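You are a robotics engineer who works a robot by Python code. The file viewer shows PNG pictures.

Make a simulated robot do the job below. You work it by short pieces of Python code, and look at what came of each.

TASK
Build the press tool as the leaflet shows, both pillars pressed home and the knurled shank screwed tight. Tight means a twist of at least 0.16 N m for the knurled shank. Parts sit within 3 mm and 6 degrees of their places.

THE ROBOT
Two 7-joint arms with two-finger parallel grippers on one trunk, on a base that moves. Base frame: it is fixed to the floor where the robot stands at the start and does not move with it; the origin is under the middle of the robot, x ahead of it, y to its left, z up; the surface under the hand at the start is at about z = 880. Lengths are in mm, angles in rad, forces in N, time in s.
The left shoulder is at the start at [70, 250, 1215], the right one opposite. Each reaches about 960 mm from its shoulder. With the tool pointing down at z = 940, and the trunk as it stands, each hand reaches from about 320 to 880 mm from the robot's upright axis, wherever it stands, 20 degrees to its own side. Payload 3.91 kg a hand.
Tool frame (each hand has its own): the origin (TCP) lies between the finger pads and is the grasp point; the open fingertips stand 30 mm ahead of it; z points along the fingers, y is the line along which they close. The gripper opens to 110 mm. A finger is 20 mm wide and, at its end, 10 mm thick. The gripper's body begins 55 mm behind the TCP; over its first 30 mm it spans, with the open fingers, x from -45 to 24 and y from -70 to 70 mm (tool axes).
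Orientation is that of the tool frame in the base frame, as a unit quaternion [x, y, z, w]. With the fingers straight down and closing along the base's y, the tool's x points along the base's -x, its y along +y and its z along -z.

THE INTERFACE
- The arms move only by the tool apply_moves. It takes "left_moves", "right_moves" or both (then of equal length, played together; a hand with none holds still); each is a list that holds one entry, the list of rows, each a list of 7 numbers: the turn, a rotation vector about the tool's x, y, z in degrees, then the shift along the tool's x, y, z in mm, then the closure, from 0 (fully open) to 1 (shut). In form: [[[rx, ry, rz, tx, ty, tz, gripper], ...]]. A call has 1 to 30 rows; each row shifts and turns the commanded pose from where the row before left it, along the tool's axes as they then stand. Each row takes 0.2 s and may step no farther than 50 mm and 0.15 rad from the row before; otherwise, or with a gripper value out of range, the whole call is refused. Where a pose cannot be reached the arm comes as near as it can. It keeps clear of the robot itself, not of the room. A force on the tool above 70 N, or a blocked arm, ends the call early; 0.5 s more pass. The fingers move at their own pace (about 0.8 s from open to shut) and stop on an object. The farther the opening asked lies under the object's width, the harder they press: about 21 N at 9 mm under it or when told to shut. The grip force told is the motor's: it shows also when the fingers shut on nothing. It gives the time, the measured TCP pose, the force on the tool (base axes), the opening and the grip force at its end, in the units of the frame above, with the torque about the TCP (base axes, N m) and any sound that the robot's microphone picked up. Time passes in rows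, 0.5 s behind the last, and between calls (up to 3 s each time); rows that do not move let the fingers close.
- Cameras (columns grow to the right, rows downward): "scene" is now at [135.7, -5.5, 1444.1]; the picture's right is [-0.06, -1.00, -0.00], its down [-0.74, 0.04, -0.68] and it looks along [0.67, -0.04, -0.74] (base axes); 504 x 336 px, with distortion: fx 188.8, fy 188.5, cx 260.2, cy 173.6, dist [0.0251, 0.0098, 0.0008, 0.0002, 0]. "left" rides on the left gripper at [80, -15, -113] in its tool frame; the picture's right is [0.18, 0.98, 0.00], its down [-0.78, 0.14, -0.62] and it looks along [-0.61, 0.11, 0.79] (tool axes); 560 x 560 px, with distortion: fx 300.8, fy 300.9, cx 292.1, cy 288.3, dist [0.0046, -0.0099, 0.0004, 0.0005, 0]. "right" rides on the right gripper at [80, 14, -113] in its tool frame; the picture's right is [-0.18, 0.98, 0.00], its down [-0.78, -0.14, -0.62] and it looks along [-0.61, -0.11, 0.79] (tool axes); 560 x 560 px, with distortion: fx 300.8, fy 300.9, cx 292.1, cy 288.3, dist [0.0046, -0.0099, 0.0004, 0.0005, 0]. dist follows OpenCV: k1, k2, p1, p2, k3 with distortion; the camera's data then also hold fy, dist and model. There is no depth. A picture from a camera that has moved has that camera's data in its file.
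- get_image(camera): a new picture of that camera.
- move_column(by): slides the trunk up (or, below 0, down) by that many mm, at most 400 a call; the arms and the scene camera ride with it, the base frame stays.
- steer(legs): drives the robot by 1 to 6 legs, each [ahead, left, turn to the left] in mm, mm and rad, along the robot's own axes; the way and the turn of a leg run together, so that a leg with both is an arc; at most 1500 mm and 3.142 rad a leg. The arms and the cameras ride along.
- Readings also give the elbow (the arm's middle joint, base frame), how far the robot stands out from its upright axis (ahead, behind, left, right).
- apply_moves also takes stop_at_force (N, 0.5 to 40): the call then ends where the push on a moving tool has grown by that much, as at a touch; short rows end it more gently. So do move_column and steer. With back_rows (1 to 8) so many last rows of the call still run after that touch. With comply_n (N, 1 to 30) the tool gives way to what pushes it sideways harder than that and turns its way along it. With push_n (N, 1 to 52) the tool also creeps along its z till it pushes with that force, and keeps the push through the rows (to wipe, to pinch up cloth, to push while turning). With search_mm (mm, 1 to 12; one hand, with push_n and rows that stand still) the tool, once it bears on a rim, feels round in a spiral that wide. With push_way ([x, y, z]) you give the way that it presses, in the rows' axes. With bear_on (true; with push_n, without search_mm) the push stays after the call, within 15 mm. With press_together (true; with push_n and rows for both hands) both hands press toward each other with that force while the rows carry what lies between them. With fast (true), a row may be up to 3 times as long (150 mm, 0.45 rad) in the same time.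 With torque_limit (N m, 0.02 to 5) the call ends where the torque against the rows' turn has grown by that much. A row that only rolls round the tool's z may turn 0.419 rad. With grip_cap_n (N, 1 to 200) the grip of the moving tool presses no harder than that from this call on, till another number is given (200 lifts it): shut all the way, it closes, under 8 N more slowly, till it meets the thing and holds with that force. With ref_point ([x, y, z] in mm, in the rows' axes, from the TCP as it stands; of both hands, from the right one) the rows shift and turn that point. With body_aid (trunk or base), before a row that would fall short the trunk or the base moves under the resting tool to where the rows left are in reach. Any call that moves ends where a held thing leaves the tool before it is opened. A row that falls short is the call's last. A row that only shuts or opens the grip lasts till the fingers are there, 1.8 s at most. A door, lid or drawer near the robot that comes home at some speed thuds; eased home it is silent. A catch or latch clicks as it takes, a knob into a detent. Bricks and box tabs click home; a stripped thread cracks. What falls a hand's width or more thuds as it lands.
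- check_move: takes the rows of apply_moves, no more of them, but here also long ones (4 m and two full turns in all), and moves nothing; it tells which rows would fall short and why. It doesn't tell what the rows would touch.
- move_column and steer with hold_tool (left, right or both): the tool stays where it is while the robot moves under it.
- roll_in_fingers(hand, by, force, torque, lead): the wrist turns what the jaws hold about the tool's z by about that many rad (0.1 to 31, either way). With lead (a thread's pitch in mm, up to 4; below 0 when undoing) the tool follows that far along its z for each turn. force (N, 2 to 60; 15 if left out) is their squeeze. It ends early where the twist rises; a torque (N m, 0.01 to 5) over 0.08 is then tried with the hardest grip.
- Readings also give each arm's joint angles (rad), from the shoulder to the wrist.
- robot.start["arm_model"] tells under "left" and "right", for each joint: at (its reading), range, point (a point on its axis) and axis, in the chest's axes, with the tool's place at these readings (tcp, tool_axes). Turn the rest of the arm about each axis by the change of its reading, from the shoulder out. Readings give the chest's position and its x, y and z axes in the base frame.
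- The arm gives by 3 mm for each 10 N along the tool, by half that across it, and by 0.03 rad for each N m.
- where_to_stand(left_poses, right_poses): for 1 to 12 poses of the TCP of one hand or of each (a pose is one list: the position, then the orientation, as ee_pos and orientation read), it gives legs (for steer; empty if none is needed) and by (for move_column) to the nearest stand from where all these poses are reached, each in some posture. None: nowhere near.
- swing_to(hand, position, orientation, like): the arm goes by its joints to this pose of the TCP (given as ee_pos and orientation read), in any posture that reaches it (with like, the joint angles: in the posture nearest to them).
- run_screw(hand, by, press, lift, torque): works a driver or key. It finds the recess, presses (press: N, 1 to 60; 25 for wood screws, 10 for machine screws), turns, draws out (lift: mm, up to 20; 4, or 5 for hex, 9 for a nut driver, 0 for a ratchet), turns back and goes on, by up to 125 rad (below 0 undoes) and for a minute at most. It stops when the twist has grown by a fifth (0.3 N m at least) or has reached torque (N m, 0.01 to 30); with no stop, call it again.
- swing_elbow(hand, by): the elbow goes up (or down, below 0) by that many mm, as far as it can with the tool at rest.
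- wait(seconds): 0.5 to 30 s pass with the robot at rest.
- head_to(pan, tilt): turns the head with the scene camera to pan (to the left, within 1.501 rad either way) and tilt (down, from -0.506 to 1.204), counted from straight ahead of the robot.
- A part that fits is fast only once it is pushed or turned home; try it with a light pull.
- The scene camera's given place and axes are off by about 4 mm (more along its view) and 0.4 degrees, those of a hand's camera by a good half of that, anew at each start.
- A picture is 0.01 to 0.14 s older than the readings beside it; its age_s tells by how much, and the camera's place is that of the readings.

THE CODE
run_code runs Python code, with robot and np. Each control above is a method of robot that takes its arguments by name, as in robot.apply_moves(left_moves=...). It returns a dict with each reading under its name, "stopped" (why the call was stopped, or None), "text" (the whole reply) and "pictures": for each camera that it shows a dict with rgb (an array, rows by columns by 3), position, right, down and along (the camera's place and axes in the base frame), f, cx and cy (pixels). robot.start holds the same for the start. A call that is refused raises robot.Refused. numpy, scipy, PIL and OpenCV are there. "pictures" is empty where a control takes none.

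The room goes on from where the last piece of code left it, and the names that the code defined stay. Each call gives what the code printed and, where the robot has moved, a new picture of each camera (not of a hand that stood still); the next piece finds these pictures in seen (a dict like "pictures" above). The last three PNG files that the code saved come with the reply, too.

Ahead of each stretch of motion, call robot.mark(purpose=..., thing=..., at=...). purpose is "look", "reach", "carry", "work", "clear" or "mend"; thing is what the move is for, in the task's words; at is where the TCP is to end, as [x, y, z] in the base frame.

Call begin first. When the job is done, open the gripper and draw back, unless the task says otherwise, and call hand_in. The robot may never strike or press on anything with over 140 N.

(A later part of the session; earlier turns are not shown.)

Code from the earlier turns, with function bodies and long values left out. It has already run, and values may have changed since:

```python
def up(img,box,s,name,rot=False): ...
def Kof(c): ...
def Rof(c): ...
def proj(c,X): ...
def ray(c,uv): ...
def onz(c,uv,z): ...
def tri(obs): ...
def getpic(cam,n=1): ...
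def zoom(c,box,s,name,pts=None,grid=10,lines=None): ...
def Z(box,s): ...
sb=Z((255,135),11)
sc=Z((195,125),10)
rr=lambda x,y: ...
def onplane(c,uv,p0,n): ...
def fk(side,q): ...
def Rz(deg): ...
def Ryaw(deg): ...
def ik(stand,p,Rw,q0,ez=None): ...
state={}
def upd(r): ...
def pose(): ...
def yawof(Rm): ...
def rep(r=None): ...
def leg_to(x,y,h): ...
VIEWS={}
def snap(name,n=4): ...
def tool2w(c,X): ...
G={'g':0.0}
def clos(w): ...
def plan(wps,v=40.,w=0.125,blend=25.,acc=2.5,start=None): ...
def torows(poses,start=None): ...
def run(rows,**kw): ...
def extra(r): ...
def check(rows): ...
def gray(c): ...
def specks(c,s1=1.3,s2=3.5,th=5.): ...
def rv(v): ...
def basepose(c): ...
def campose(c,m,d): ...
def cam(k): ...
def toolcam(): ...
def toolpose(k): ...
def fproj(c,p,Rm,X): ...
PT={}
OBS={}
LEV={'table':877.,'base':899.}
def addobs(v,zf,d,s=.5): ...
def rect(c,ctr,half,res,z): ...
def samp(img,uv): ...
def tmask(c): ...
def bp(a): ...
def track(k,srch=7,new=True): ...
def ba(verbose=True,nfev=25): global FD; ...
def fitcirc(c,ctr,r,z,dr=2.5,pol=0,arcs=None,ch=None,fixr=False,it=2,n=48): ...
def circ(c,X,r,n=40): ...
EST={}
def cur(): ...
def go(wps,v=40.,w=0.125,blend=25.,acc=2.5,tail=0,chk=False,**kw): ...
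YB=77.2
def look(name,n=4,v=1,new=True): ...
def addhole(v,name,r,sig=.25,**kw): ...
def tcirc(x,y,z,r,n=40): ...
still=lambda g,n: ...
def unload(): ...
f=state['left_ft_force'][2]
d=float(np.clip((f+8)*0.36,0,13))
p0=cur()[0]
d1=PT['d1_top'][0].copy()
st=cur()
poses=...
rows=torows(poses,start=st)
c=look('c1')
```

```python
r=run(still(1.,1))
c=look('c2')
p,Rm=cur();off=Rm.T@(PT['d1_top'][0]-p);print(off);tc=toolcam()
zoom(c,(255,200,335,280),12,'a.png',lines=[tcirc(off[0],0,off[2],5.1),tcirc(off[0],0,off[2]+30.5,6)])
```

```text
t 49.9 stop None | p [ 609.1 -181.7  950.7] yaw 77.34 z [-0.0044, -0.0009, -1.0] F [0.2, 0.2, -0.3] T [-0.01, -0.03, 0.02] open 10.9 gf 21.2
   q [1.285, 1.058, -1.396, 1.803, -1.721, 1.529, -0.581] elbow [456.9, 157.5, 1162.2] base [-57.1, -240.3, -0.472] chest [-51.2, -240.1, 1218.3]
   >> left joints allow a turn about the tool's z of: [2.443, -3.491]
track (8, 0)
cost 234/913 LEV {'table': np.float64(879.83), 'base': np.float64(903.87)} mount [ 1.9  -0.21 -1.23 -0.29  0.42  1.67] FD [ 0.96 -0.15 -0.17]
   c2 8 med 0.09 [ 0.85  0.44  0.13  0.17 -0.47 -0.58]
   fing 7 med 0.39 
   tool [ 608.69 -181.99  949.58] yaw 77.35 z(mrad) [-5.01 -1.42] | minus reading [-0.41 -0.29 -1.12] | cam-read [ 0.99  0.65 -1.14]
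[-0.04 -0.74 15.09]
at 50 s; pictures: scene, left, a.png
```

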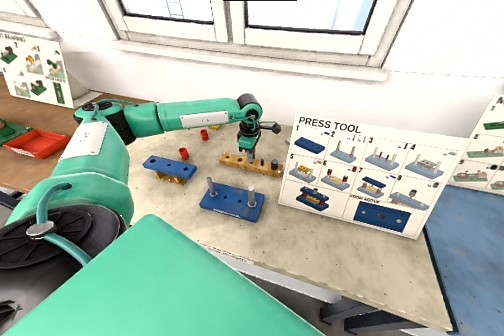

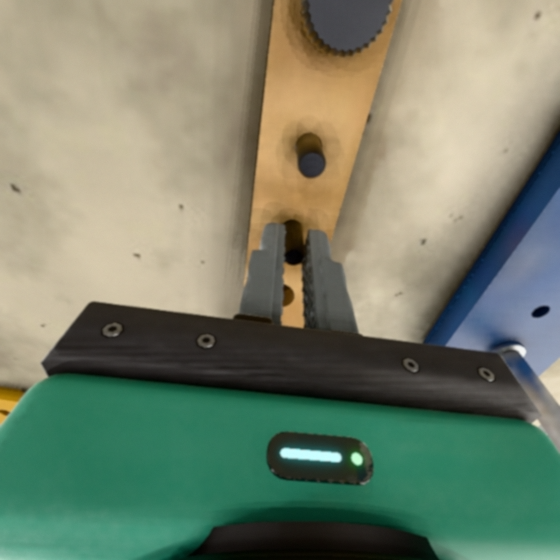

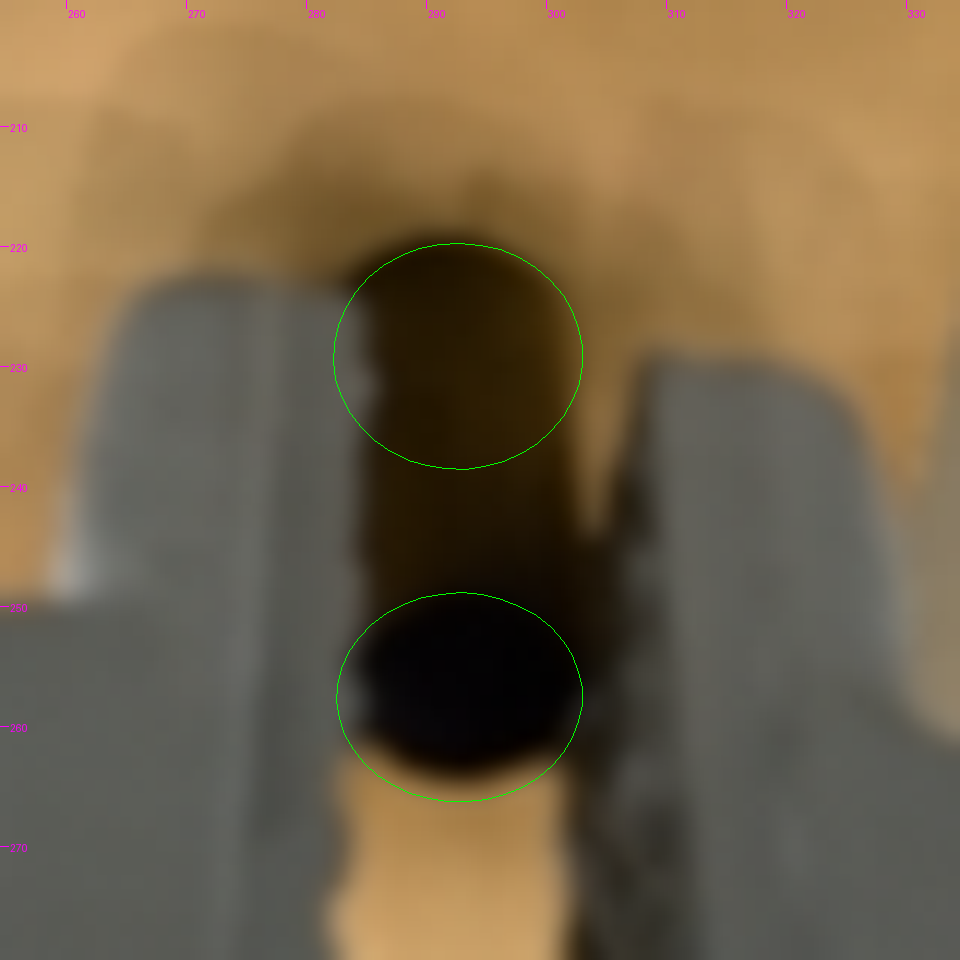

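```python
p,Rm=cur();RG=Rz(YB-yawof(Rm))@Rm
tgt=PT['hd1'][0]+[-0.8,0.2,0]-RG@np.array([0.5,0,0])
robot.mark(purpose='carry',thing='first dowel',at=[float(tgt[0]),float(tgt[1]),950])
r=go([((p[0],p[1],995),Rm,1.),((tgt[0]+30,tgt[1]-7,995),RG,1.),((tgt[0],tgt[1],976),RG,1.)],v=30,blend=12,tail=1,chk=True)
c=look('c3')
zb=LEV['base']
X,r_,e=fitcirc(c,PT['hd1'][0]+[-.8,.2,0],5.95,zb,pol=1,arcs=[(165,350)],fixr=True);print(X,r_,e,PT['hd1'][0])
p,Rm=cur();print(Rm.T@(X-p));tc=toolcam()
zoom(c,(255,190,335,270),12,'a.png',lines=[circ(c,X,5.95),tcirc(.5,0,15.5,5.1),tcirc(.5,0,60,5.5)])
```

```text
t 52.6 stop None | p [ 433.8 -107.2  976.1] yaw 77.34 z [-0.0044, -0.0009, -1.0] F [-0.4, -0.3, -0.1] T [0.0, -0.01, 0.05] open 10.8 gf 20.6
   q [1.206, 1.395, -1.354, 2.388, -1.716, 1.517, -0.328] elbow [375.3, 260.8, 1189.8] base [-57.1, -240.3, -0.472] chest [-52.8, -240.9, 1217.1]
   >> left joints allow a turn about the tool's z of: [2.618, -3.316]
track (13, 0)
cost 273/947 LEV {'table': np.float64(879.84), 'base': np.float64(903.89)} mount [ 1.8  -0.06 -1.27 -0.26  0.45  1.6 ] FD [ 0.98 -0.15 -0.16]
   c3 13 med 0.11 [ 0.35  1.29  0.66  0.8  -0.42  0.17]
   fing 7 med 0.41 
   tool [ 434.83 -107.08  975.76] yaw 77.34 z(mrad) [-2.86 -1.76] | minus reading [ 1.03  0.12 -0.34] | cam-read [ 1.04  0.27 -0.37]
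[ 434.46 -109.54  903.89] 5.95 0.07048309066737879 [ 435.68 -109.67  903.89]
[ 2.3  -0.35 71.88]
at 53 s; pictures: scene, left, a.png
```

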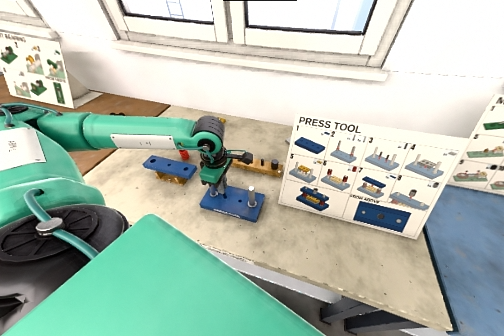

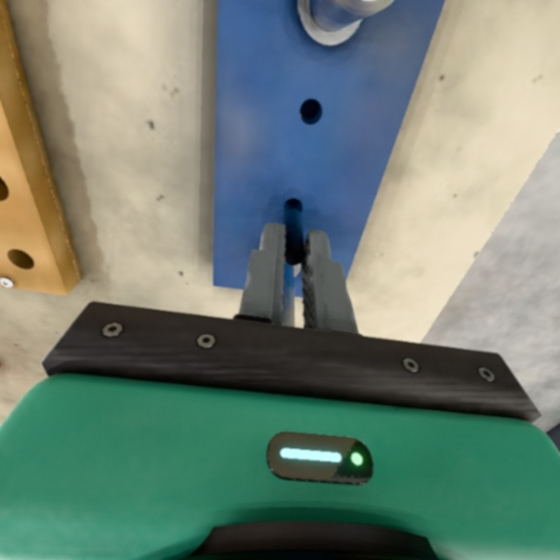

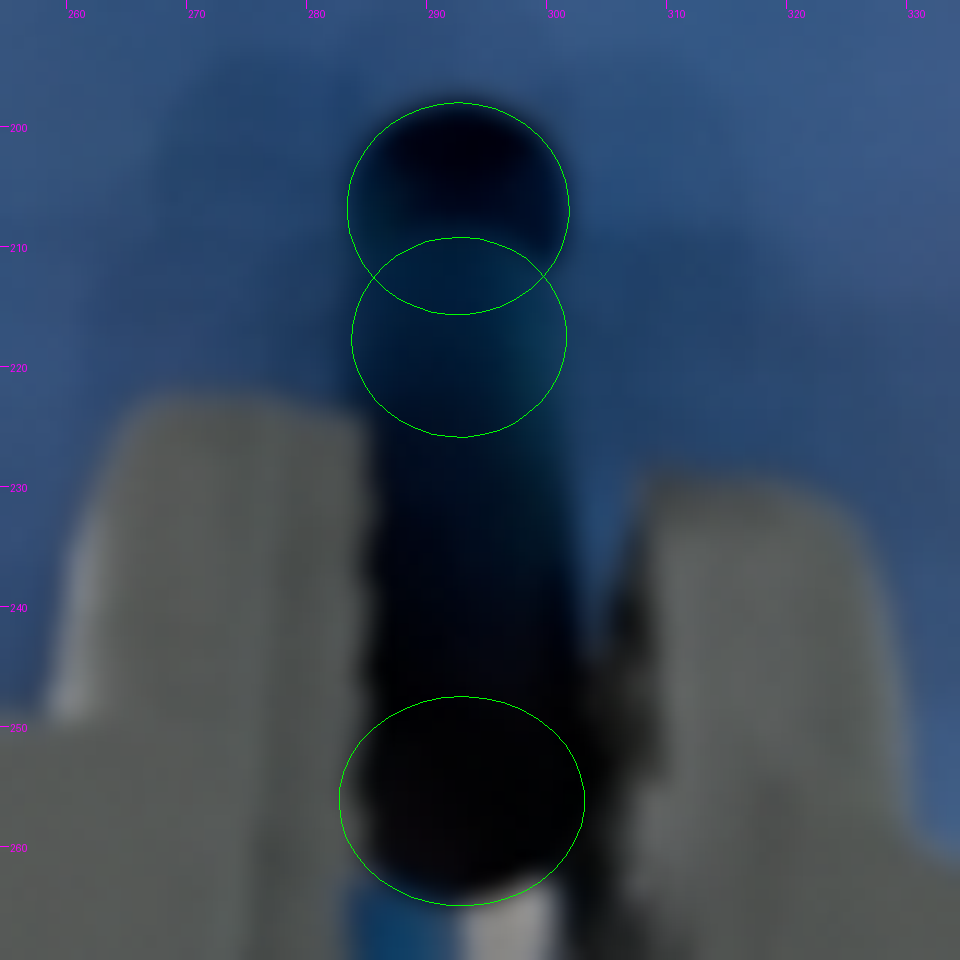

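```python
H1=X.copy();tipD=np.array([0.6,0,60.])
def aim(H,tip,h,Rm,gain=1.):
    p,_=cur();q=H+[0,0,h]-Rm@tip;q[:2]=p[:2]+gain*(q[:2]-p[:2]);return q
p,Rm=cur()
r=go([(aim(H1,tipD,2.5,Rm,.9),Rm,1.)],v=6,acc=1)
c=look('c4',new=False);p,Rm=cur();print('err',H1-(p+Rm@tipD), fitcirc(c,PT['hd2'][0],5.95,zb,pol=1),fitcirc(cam('c3'),PT['hd2'][0],5.95,zb,pol=1))
```

```text
t 53.5 stop None | p [ 435.8 -107.5  966.4] yaw 77.34 z [-0.0028, 0.0003, -1.0] F [0.6, 0.4, 4.1] T [0.03, -0.06, 0.01] open 10.8 gf 21.0
   q [1.189, 1.388, -1.363, 2.381, -1.738, 1.504, -0.326] elbow [378.5, 260.5, 1185.1] base [-57.1, -240.3, -0.472] chest [-53.3, -240.9, 1217.2]
   >> left joints allow a turn about the tool's z of: [2.618, -3.316]
track (13, 0)
cost 295/979 LEV {'table': np.float64(879.83), 'base': np.float64(903.87)} mount [ 1.77 -0.03 -1.29 -0.26  0.45  1.65] FD [ 0.96 -0.15 -0.17]
   c4 13 med 0.15 [ 0.14 -1.1  -0.46 -0.71 -0.02  0.01]
   fing 7 med 0.40 
   tool [ 435.09 -107.53  967.3 ] yaw 77.37 z(mrad) [-4.26  0.15] | minus reading [-0.71 -0.03  0.9 ] | cam-read [-0.61  1.34 -1.92]
err [-0.24 -1.43 -3.41] (array([ 422.98, -162.37,  903.89]), np.float64(5.868670388057558), np.float64(0.016978287520210245)) (array([ 422.83, -162.4 ,  903.89]), np.float64(5.861365577353395), np.float64(0.011439115591039606))
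at 54 s; pictures: scene, left
```

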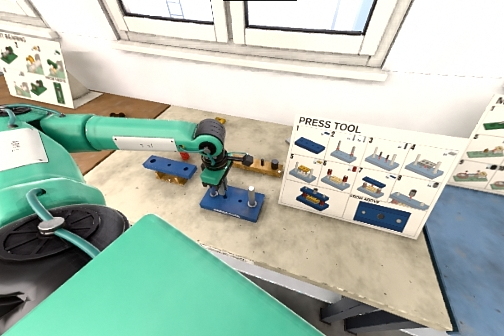

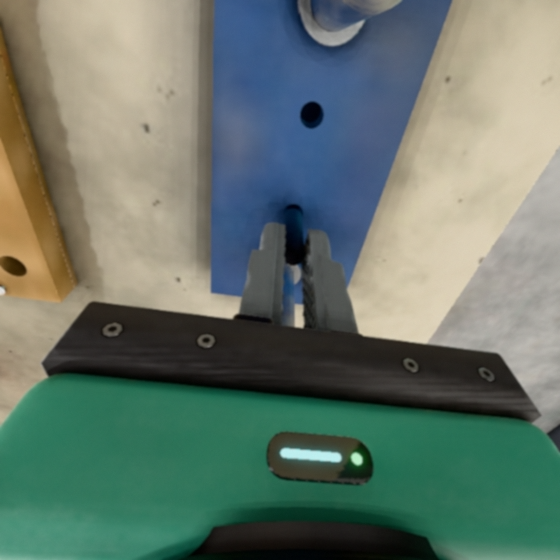

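```python
def gam(c,g=0.5):
    o=dict(c);o['rgb']=(255*(c['rgb']/255.)**g).astype(np.uint8);return o
c=cam('c4');c['rgb']=getpic('left',12)['rgb']
zoom(gam(c),(268,190,318,275),14,'a.png',lines=[circ(c,H1,5.95)])
zoom(gam(cam('c3')),(268,190,318,275),14,'b.png')
zoom(gam(cam('c1')),(268,205,318,275),14,'c.png')
```

```text
at 54 s; pictures: a.png, b.png, c.png
```

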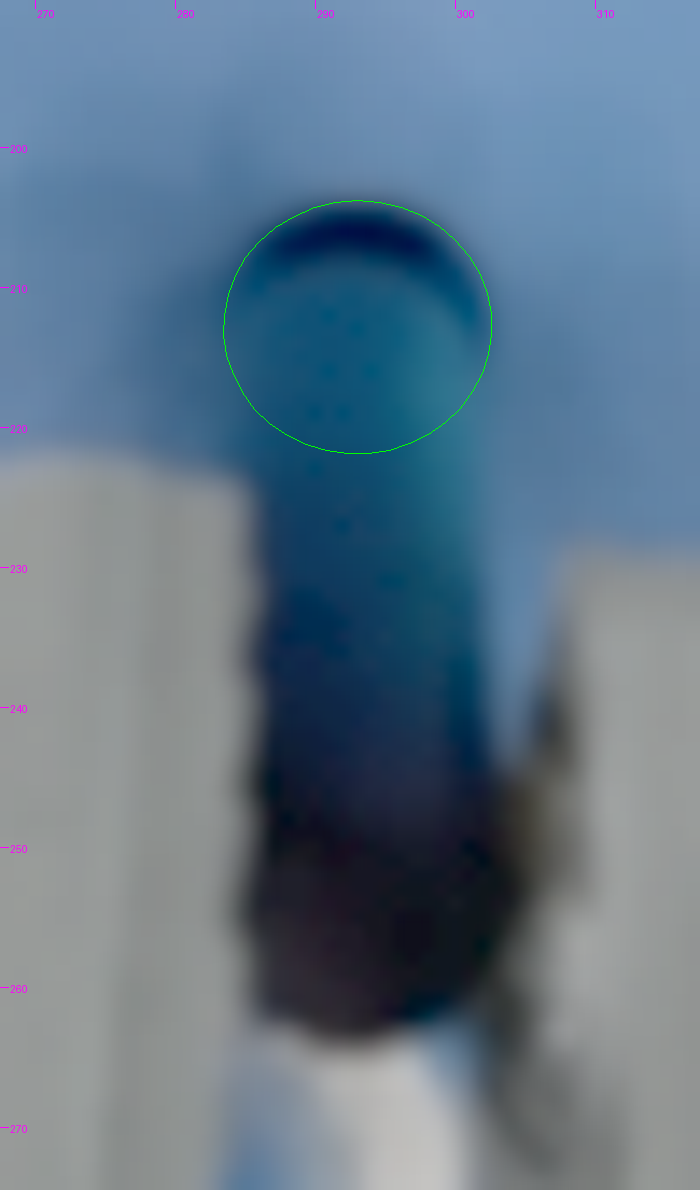

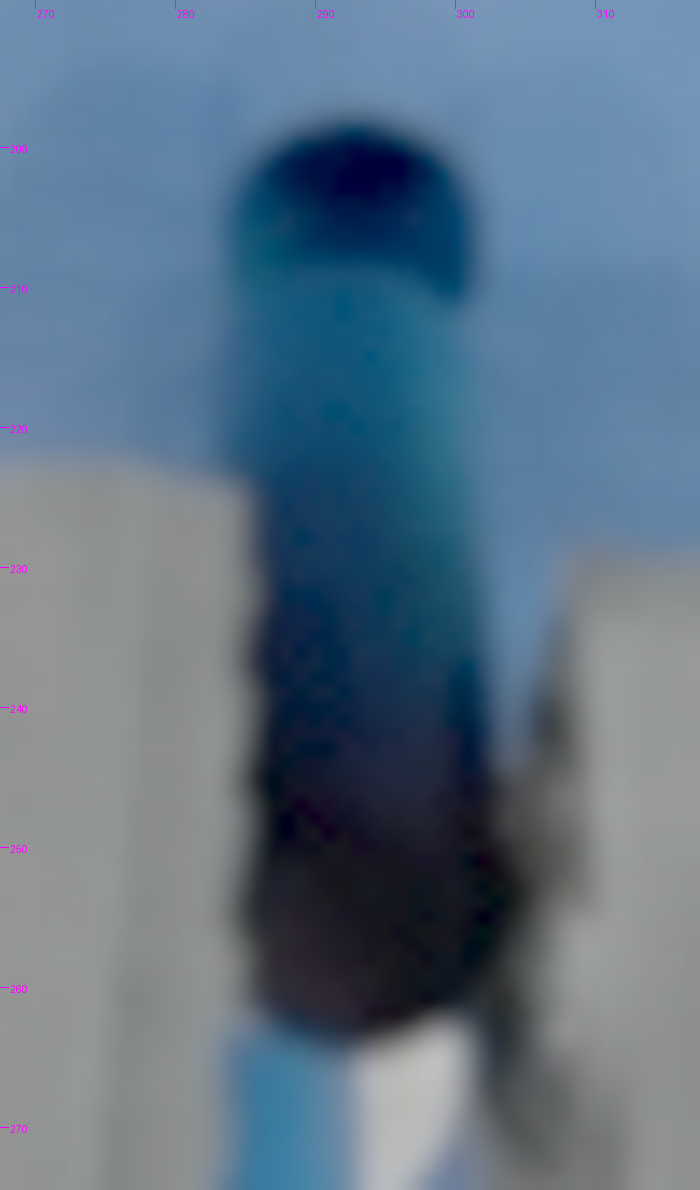

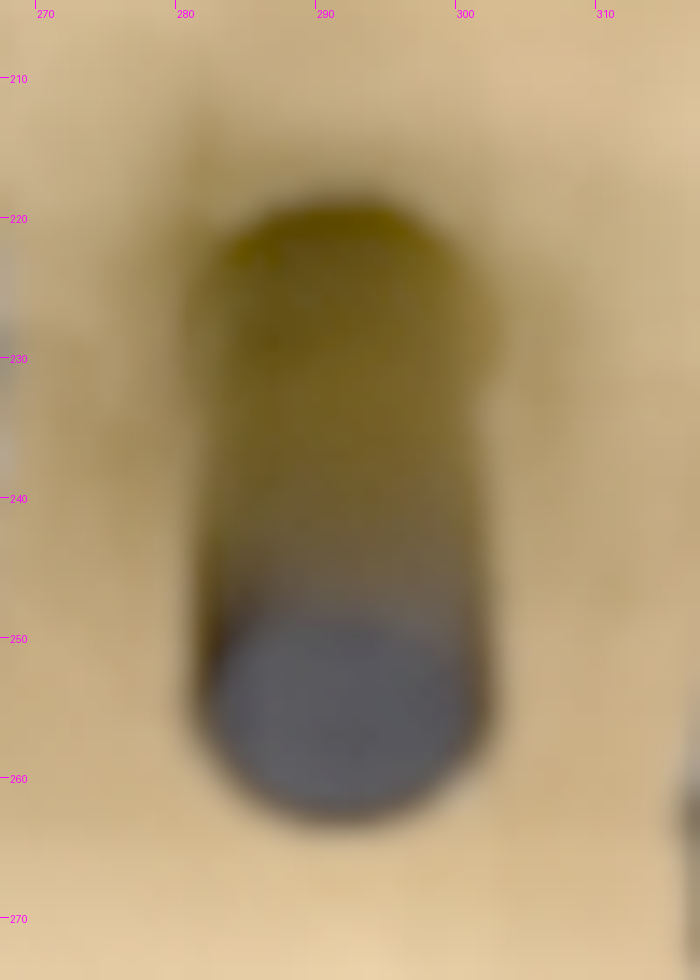

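```python
r=run([[0,0,0,0.9,-0.1,-1.5,1.],[0,0,0,1.0,0,0,1.],[0,0,0,0,0,1,1.]]+[[0,0,0,0,0,3,1.]]*8,stop_at_force=7)
c=look('c5',new=False);p,Rm=cur();print('err',H1-(p+Rm@tipD))
```

```text
t 56.1 stop stopped in row 10 (left hand): the force on the tool changed by as much as was asked; the commanded pose now lies on the row's line, as far along as the tool got | p [ 435.2 -111.   950.7] yaw 77.50 z [-0.0025, 0.0031, -1.0] F [0.8, 1.1, -0.8] T [0.04, 0.0, 0.0] open 10.8 gf 21.0
   q [1.262, 1.375, -1.482, 2.374, -1.766, 1.47, -0.311] elbow [380.3, 254.2, 1185.7] base [-57.1, -240.3, -0.472] chest [-52.7, -241.6, 1211.6]
   >> left joints allow a turn about the tool's z of: [2.618, -3.316]
   >> stopped in row 10 (left hand): the force on the tool changed by as much as was asked; the commanded pose now lies on the row's line, as far along as the tool got
track (12, 0)
cost 318/1009 LEV {'table': np.float64(879.86), 'base': np.float64(903.88)} mount [ 1.84 -0.04 -1.17 -0.26  0.43  1.67] FD [ 0.96 -0.15 -0.17]
   c5 12 med 0.15 [-0.78 -0.53  0.77 -0.41  0.96 -0.43]
   fing 7 med 0.39 
   tool [ 434.93 -110.4   949.35] yaw 77.38 z(mrad) [-3.74  3.85] | minus reading [-0.27  0.6  -1.35] | cam-read [-0.2   2.76 -0.5 ]
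err [-0.11  1.22 14.54]
at 56 s; pictures: scene, left
```

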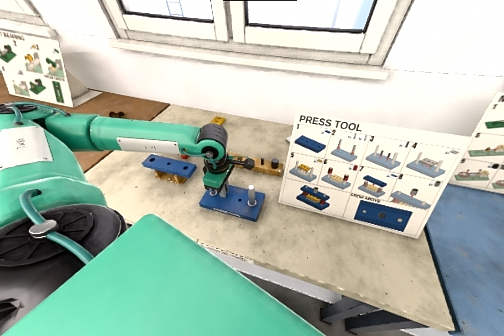

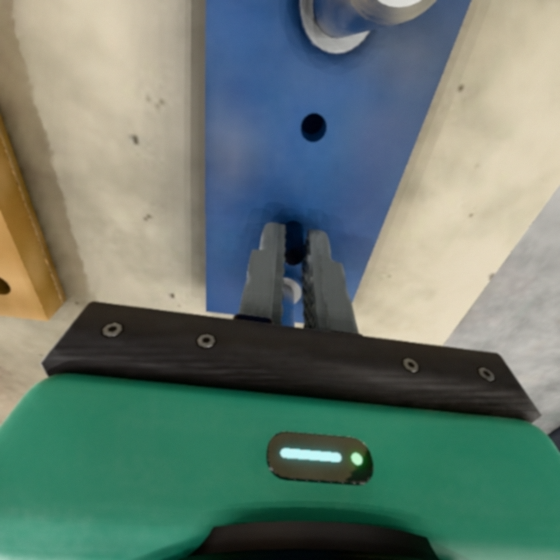

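```python
p0=cur()[0];d2=PT['d2_top'][0].copy();print(d2)
robot.mark(purpose='clear',thing='first dowel',at=[float(p0[0]),float(p0[1]),990])
G['g']=clos(28);st=cur()
rows=torows(plan([((p0[0],p0[1],992),YB,clos(28)),((p0[0]+55,p0[1]-13,1005),YB-3,clos(28)),((d2[0]-5,d2[1]+6,1000),18,clos(28)),((d2[0],d2[1],949.5),15,clos(28))],v=34,blend=14,start=st),start=st)
check(rows)
r=run(still(clos(28),1))
robot.mark(purpose='reach',thing='second dowel',at=[float(d2[0]),float(d2[1]),949.5])
r=run(rows)
c=look('d1')
p,Rm=cur();print(Rm.T@(PT['d2_top'][0]-p))
zoom(gam(c,.7),(255,200,335,280),12,'a.png',lines=[circ(c,PT['d2_top'][0],5.3),circ(c,PT['d2_top'][0]*[1,1,0]+[0,0,903.8],6.3)])
```

```text
[ 599.18 -225.57  934.3 ]
15 rows: every row is in reach
t 56.7 stop None | p [ 434.2 -111.   949.7] yaw 77.50 z [-0.0025, 0.0031, -1.0] F [0.7, 0.0, 0.4] T [0.01, 0.0, -0.03] open 27.6 gf 0.1
   q [1.262, 1.374, -1.482, 2.374, -1.766, 1.47, -0.309] elbow [380.3, 254.2, 1185.7] base [-57.1, -240.3, -0.472] chest [-52.7, -241.9, 1211.7]
   >> left joints allow a turn about the tool's z of: [2.618, -3.316]
t 60.2 stop None | p [ 601.5 -227.3  950.6] yaw 15.06 z [-0.0003, 0.002, -1.0] F [0.3, -0.2, 0.3] T [0.0, 0.0, -0.02] open 27.6 gf 0.1
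   q [1.346, 0.962, -1.452, 1.789, -1.714, 1.532, -1.583] elbow [480.1, 125.0, 1159.0] base [-57.1, -240.3, -0.472] chest [-51.6, -242.1, 1212.7]
   >> left joints allow a turn about the tool's z of: [1.396, -4.538]
track (9, 3)
cost 357/1033 LEV {'table': np.float64(879.84), 'base': np.float64(903.87)} mount [ 1.68 -0.12 -1.06 -0.28  0.45  1.72] FD [ 0.94 -0.16 -0.17]
   d1 9 med 0.48 [ 0.45 -0.16 -0.26 -0.03 -0.21  0.12]
   fing 7 med 0.36 
   tool [ 600.42 -228.03  951.27] yaw 15.10 z(mrad) [-1.28  1.93] | minus reading [-1.08 -0.73  0.67] | cam-read [ 2.28  0.72 -1.58]
[ 0.52  2.67 17.  ]
at 60 s; pictures: scene, left, a.png
```

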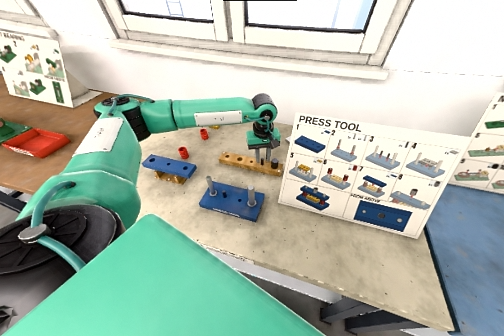

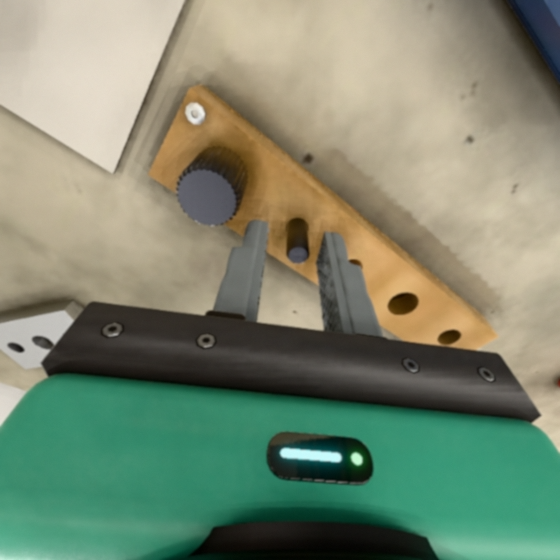

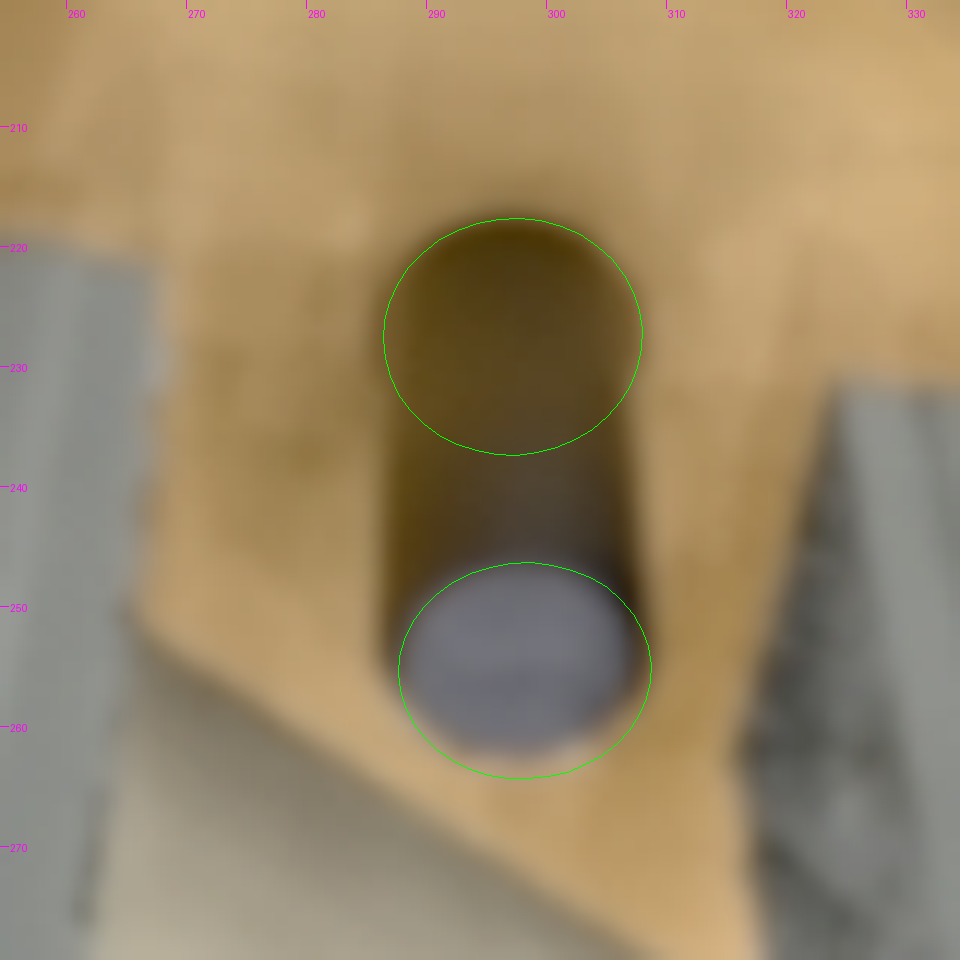

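```python
r=run([[0,0,0,0.4,1.3,0.8,clos(22)],[0,0,0,0.3,1.0,0.7,clos(17)],[0,0,0,0,0,0,1.]])
c=look('d2');rw=ba(verbose=2,nfev=40);print(rw['d1'].T)
EST['pose']=toolpose('d2')
p,Rm=cur();off=Rm.T@(PT['d2_top'][0]-p);print(off);tc=toolcam()
zoom(gam(c,.7),(255,200,335,280),12,'a.png',lines=[tcirc(off[0],0,off[2],4.6),tcirc(off[0],0,off[2]+30.5,6.3)])
```

```text
t 61.3 stop None | p [ 598.4 -226.5  948.7] yaw 15.06 z [-0.0017, -0.0022, -1.0] F [-0.7, -0.1, 0.8] T [0.03, 0.02, 0.01] open 10.8 gf 20.5
   q [1.339, 0.974, -1.45, 1.799, -1.714, 1.524, -1.583] elbow [475.4, 127.6, 1157.9] base [-57.1, -240.3, -0.472] chest [-51.6, -242.2, 1212.6]
   >> left joints allow a turn about the tool's z of: [1.396, -4.538]
track (10, 2)
cost 396/1067 LEV {'table': np.float64(879.8), 'base': np.float64(903.8)} mount [ 1.71  0.05 -1.   -0.25  0.44  1.79] FD [ 0.92 -0.16 -0.18]
   d2 11 med 0.15 [ 0.97  0.43 -0.02  0.1  -0.    0.01]
   fing 7 med 0.35 
   tool [ 598.11 -225.5   949.03] yaw 15.09 z(mrad) [-1.11 -5.57] | minus reading [-0.29  1.    0.33] | cam-read [ 1.96 -0.96 -1.53]
cost 396/1067 LEV {'table': np.float64(879.8), 'base': np.float64(903.8)} mount [ 1.71  0.06 -0.99 -0.25  0.44  1.79] FD [ 0.92 -0.16 -0.18]
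   d1 12 med 0.37 [-0.07 -0.42  0.   -0.06 -0.26  0.03]
   d2 11 med 0.15 [ 0.97  0.43 -0.02  0.1  -0.    0.01]
   fing 7 med 0.35 
[[ 0.02  0.    1.84  2.29  0.05  1.34 -0.51  0.28 -0.54  0.29 -0.06 -0.39]
 [ 0.15 -0.19 -0.53  2.13  0.18  0.26  0.17 -0.09 -0.16 -0.02 -0.04 -0.22]]
[-1.07 -0.21 14.8 ]
at 61 s; pictures: scene, left, a.png
```

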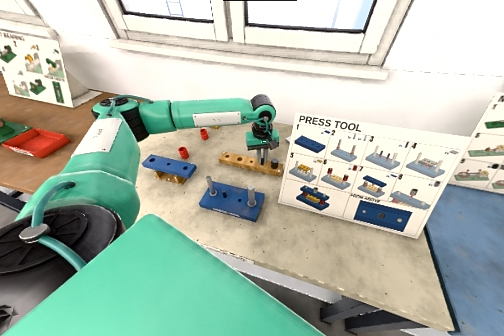

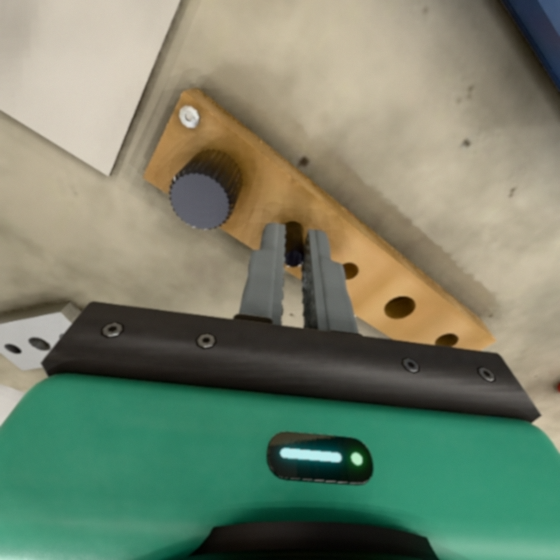

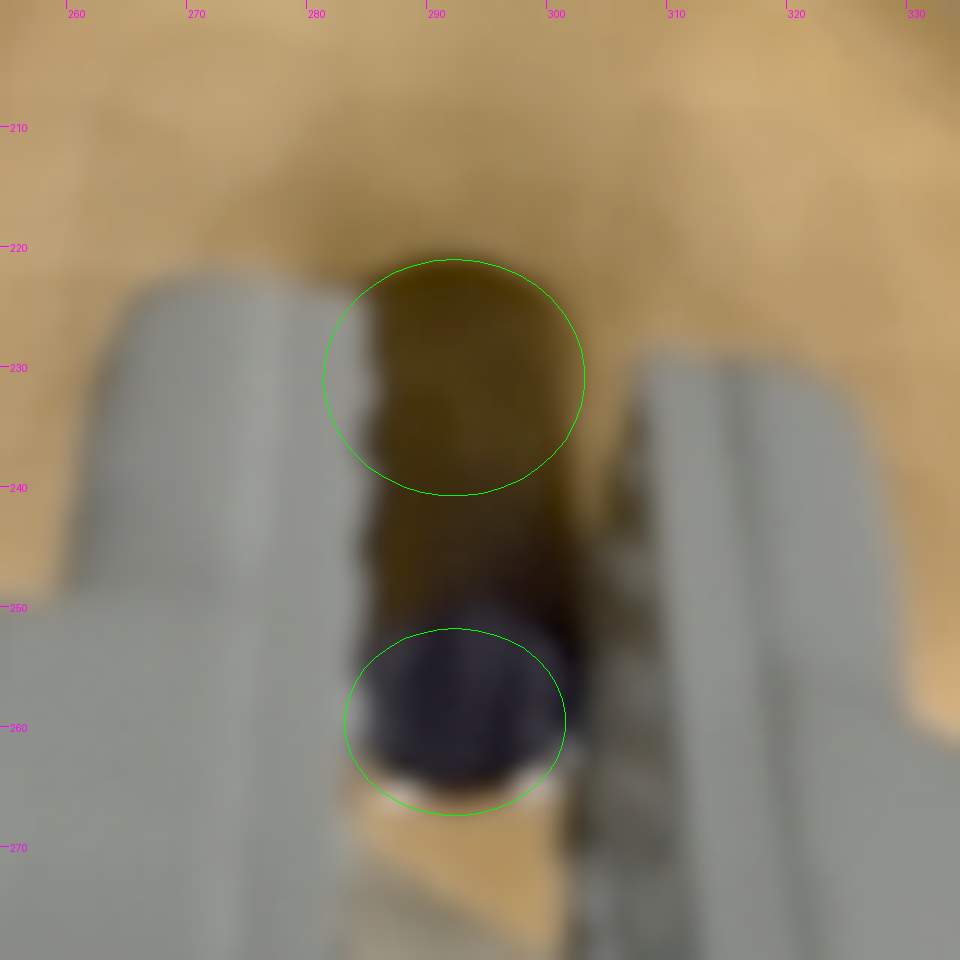

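```python
p,Rm=cur();RG=Ryaw(100);H2=np.array([422.9,-162.4,903.85]);tipD=np.array([-1.0,0,63.3])
q=aim(H2,tipD,5,RG)
robot.mark(purpose='carry',thing='second dowel',at=[float(q[0]),float(q[1]),949])
r=go([((p[0],p[1],998),Rm,1.),((q[0]+40,q[1]-8,998),95,1.),((q[0],q[1],992),RG,1.),(q,RG,1.)],v=26,blend=8,tail=1,chk=True)
c=look('d3')
X,r_,e=fitcirc(c,H2,5.95,903.85,pol=1,arcs=[(200,360)],fixr=True,dr=1.5);print(X,r_,e)
p,Rm=cur();print(Rm.T@(X-p),Rm.T@(H2-p));tc=toolcam()
zoom(gam(c),(268,190,318,275),14,'a.png',lines=[circ(c,X,5.95),tcirc(-1,0,62.3,5.5)])
```

```text
t 65.4 stop None | p [ 425.  -164.6  973.3] yaw 99.82 z [0.0, -0.0, -1.0] F [-0.2, -0.8, -1.4] T [-0.02, 0.01, -0.04] open 10.8 gf 20.7
   q [1.312, 1.211, -1.44, 2.381, -1.717, 1.56, 0.239] elbow [425.3, 206.6, 1170.3] base [-57.1, -240.3, -0.472] chest [-53.8, -240.3, 1208.7]
   >> left joints allow a turn about the tool's z of: [3.142, -2.793]
track (15, 1)
cost 438/1105 LEV {'table': np.float64(879.63), 'base': np.float64(903.62)} mount [ 1.69  0.   -0.85 -0.27  0.43  2.02] FD [ 0.86 -0.18 -0.19]
   d3 15 med 0.17 [-0.76 -0.41 -0.69 -0.91  0.63 -0.3 ]
   fing 7 med 0.37 
   tool [ 423.34 -164.3   973.51] yaw 99.85 z(mrad) [1.   1.16] | minus reading [-1.66  0.3   0.21] | cam-read [-0.39  2.65 -2.08]
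[ 423.48 -162.3   903.85] 5.95 0.01159219190608729
[-1.88 -0.4  69.66] [-1.88  0.19 69.66]
at 65 s; pictures: scene, left, a.png
```

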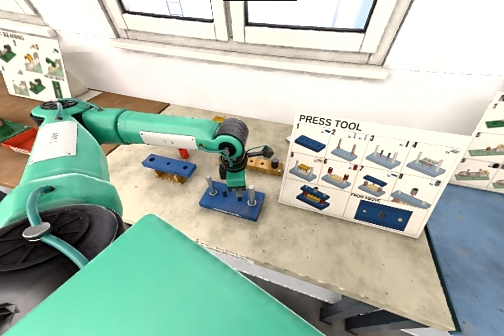

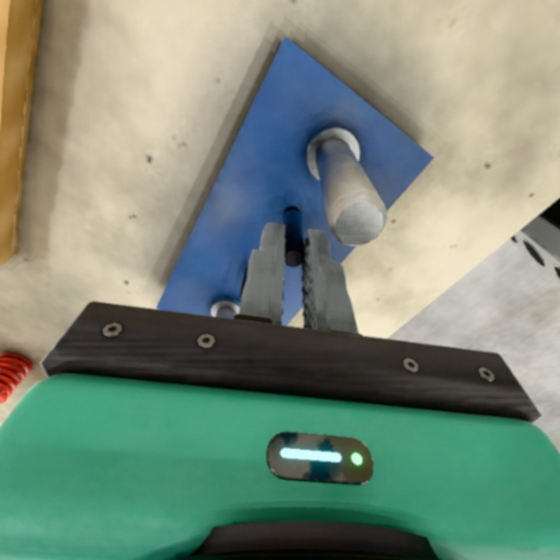

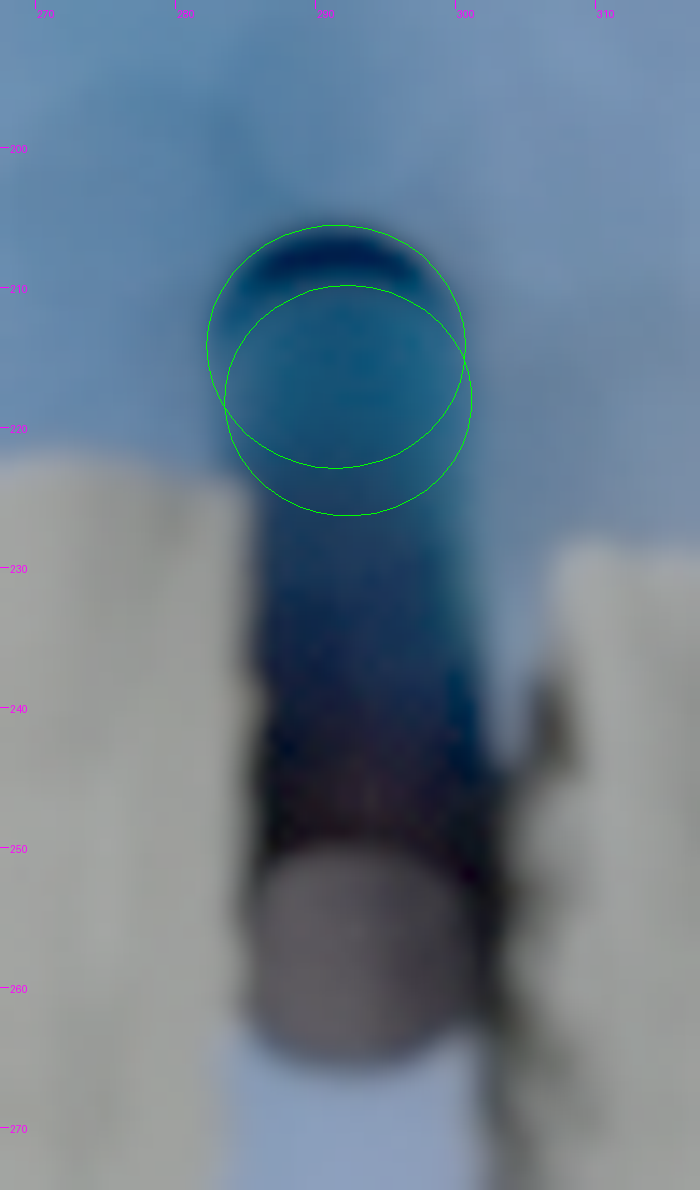

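```python
H2=X.copy()
r=run([[0,0,0,-0.6,-0.3,1.5,1.],[0,0,0,-0.45,-0.25,1.5,1.],[0,0,0,0,0,2,1.]]+[[0,0,0,0,0,3,1.]]*8,stop_at_force=7)
c=look('d4',new=False);p,Rm=cur();print('err',Rm.T@(H2-p)-tipD)
```

```text
t 68.2 stop stopped in row 11 (left hand): the force on the tool changed by as much as was asked; the commanded pose now lies on the row's line, as far along as the tool got | p [ 423.  -161.5  948.6] yaw 99.73 z [0.0031, -0.0026, -1.0] F [0.5, -4.0, 0.1] T [-0.16, -0.04, 0.01] open 10.7 gf 20.8
   q [1.26, 1.216, -1.464, 2.374, -1.784, 1.515, 0.229] elbow [424.2, 208.0, 1163.2] base [-57.1, -240.3, -0.472] chest [-52.9, -240.9, 1209.9]
   >> left joints allow a turn about the tool's z of: [3.142, -2.793]
   >> stopped in row 11 (left hand): the force on the tool changed by as much as was asked; the commanded pose now lies on the row's line, as far along as the tool got
track (12, 0)
cost 480/1135 LEV {'table': np.float64(879.71), 'base': np.float64(903.69)} mount [ 1.57  0.18 -0.94 -0.22  0.45  1.93] FD [ 0.89 -0.17 -0.18]
   d4 12 med 0.18 [ 0.59  0.85  0.1   0.39 -0.72  0.22]
   fing 7 med 0.37 
   tool [ 422.93 -162.06  948.98] yaw 99.72 z(mrad) [ 4.03 -4.19] | minus reading [-0.07 -0.56  0.38] | cam-read [ 0.65  0.47 -1.34]
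err [  1.11  -0.36 -18.17]
at 68 s; pictures: scene, left
```

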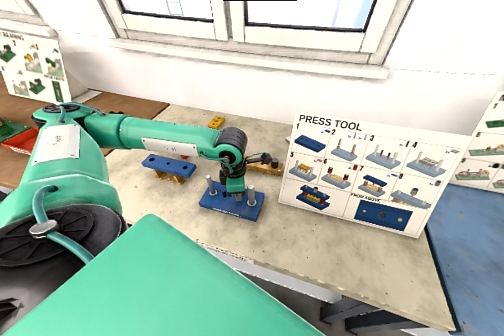

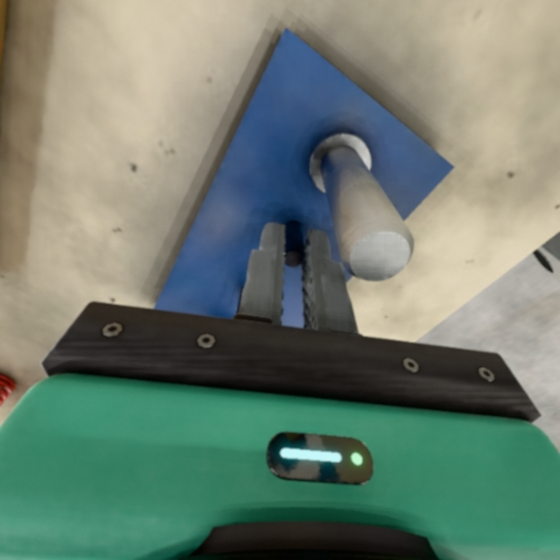

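```python
s2z=Z((0,0),2.5)
for k,x in (('g_n',(768,-345,893.5)),('g_c',(785,-366,893.5)),('g_f',(802,-388,893.5))): PT[k]=[np.array(x,float),'thin']
LEV['thin']=893.8;PT['yel_c'][1]='thin';PT['yel_n'][1]='thin'
addobs('S0',sb,{'g_n':(811,173),'g_c':(851,144),'g_f':(889,115)},.3);addobs('S1',sc,{'g_n':(651,174),'g_c':(675,141),'g_f':(698,109)},.3)
addobs('S2',s2z,{'g_n':(125,571),'g_c':(128,555),'g_f':(131,540)},.6)
OBS[('d2','g_c')]=(np.array([39.,344.]),1.5);OBS[('d2','g_f')]=(np.array([13.,348.5]),1.5)
ba(verbose=False)
for k in('g_n','g_c','g_f'): print(k,PT[k][0])
print(LEV)
c=cam('d2');zoom(c,(0,290,100,380),10,'a.png',pts=proj(c,[PT[k][0] for k in('g_n','g_c','g_f')]))
```

```text
g_n [ 769.52 -347.78  893.54]
g_c [ 787.33 -369.4   893.54]
g_f [ 804.61 -390.51  893.54]
{'table': np.float64(879.6710378468629), 'base': np.float64(903.6496381023214), 'thin': np.float64(893.5386687488608)}
at 68 s; pictures: a.png
```

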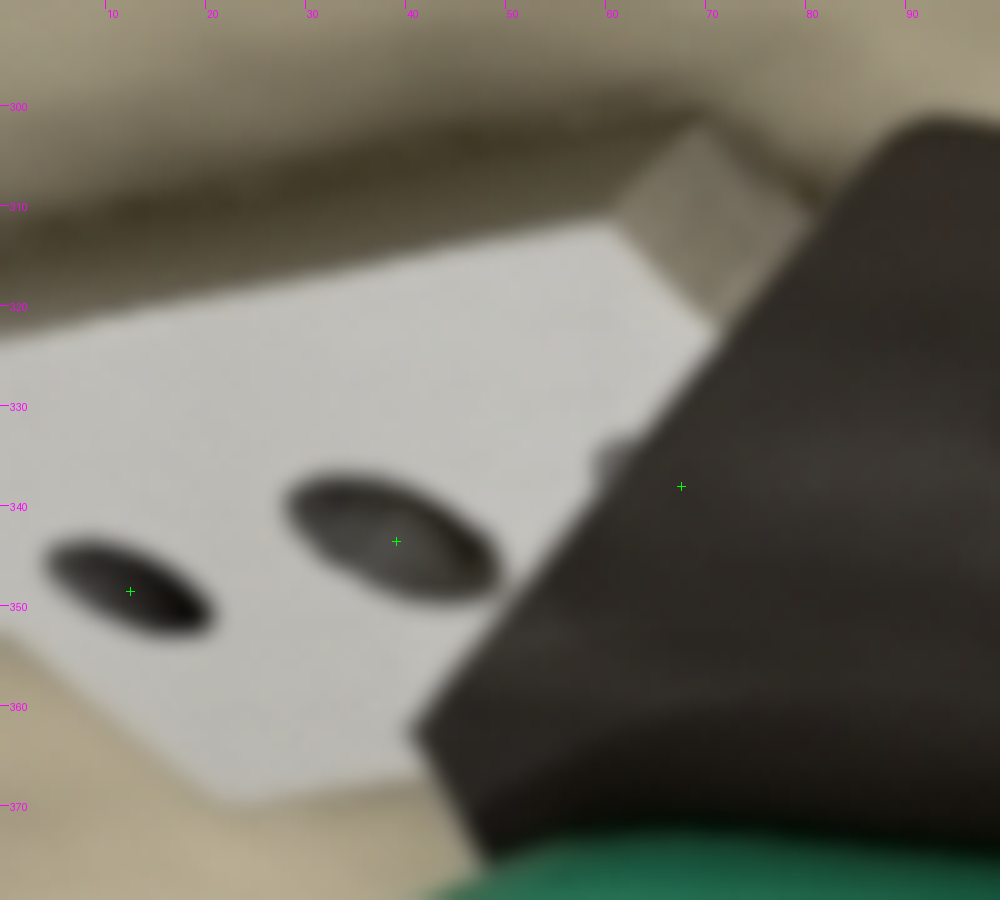

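```python
S4=getpic('scene',6);S4['kind']='scene';S4['d']=np.zeros(6);VIEWS['S4']=S4;c=cam('S4')
wb=onz(cam('S0'),[(186,122),(230,125.5),(270,129),(350,137)],879.7);wb2=onz(c,[(200,108.5),(250,117),(290,124.5)],879.7);print(wb,wb2)
zoom(gam(c,2.5),(340,40,420,110),14,'a.png')
zoom(c,(180,30,300,150),9,'b.png')
```

```text
[[1058.02  339.35  879.7 ]
 [1012.81  101.96  879.7 ]
 [ 969.21 -106.5   879.7 ]
 [ 877.37 -491.82  879.7 ]] [[1024.23  151.13  879.7 ]
 [ 961.28 -137.59  879.7 ]
 [ 907.85 -348.18  879.7 ]]
at 68 s; pictures: a.png, b.png
```

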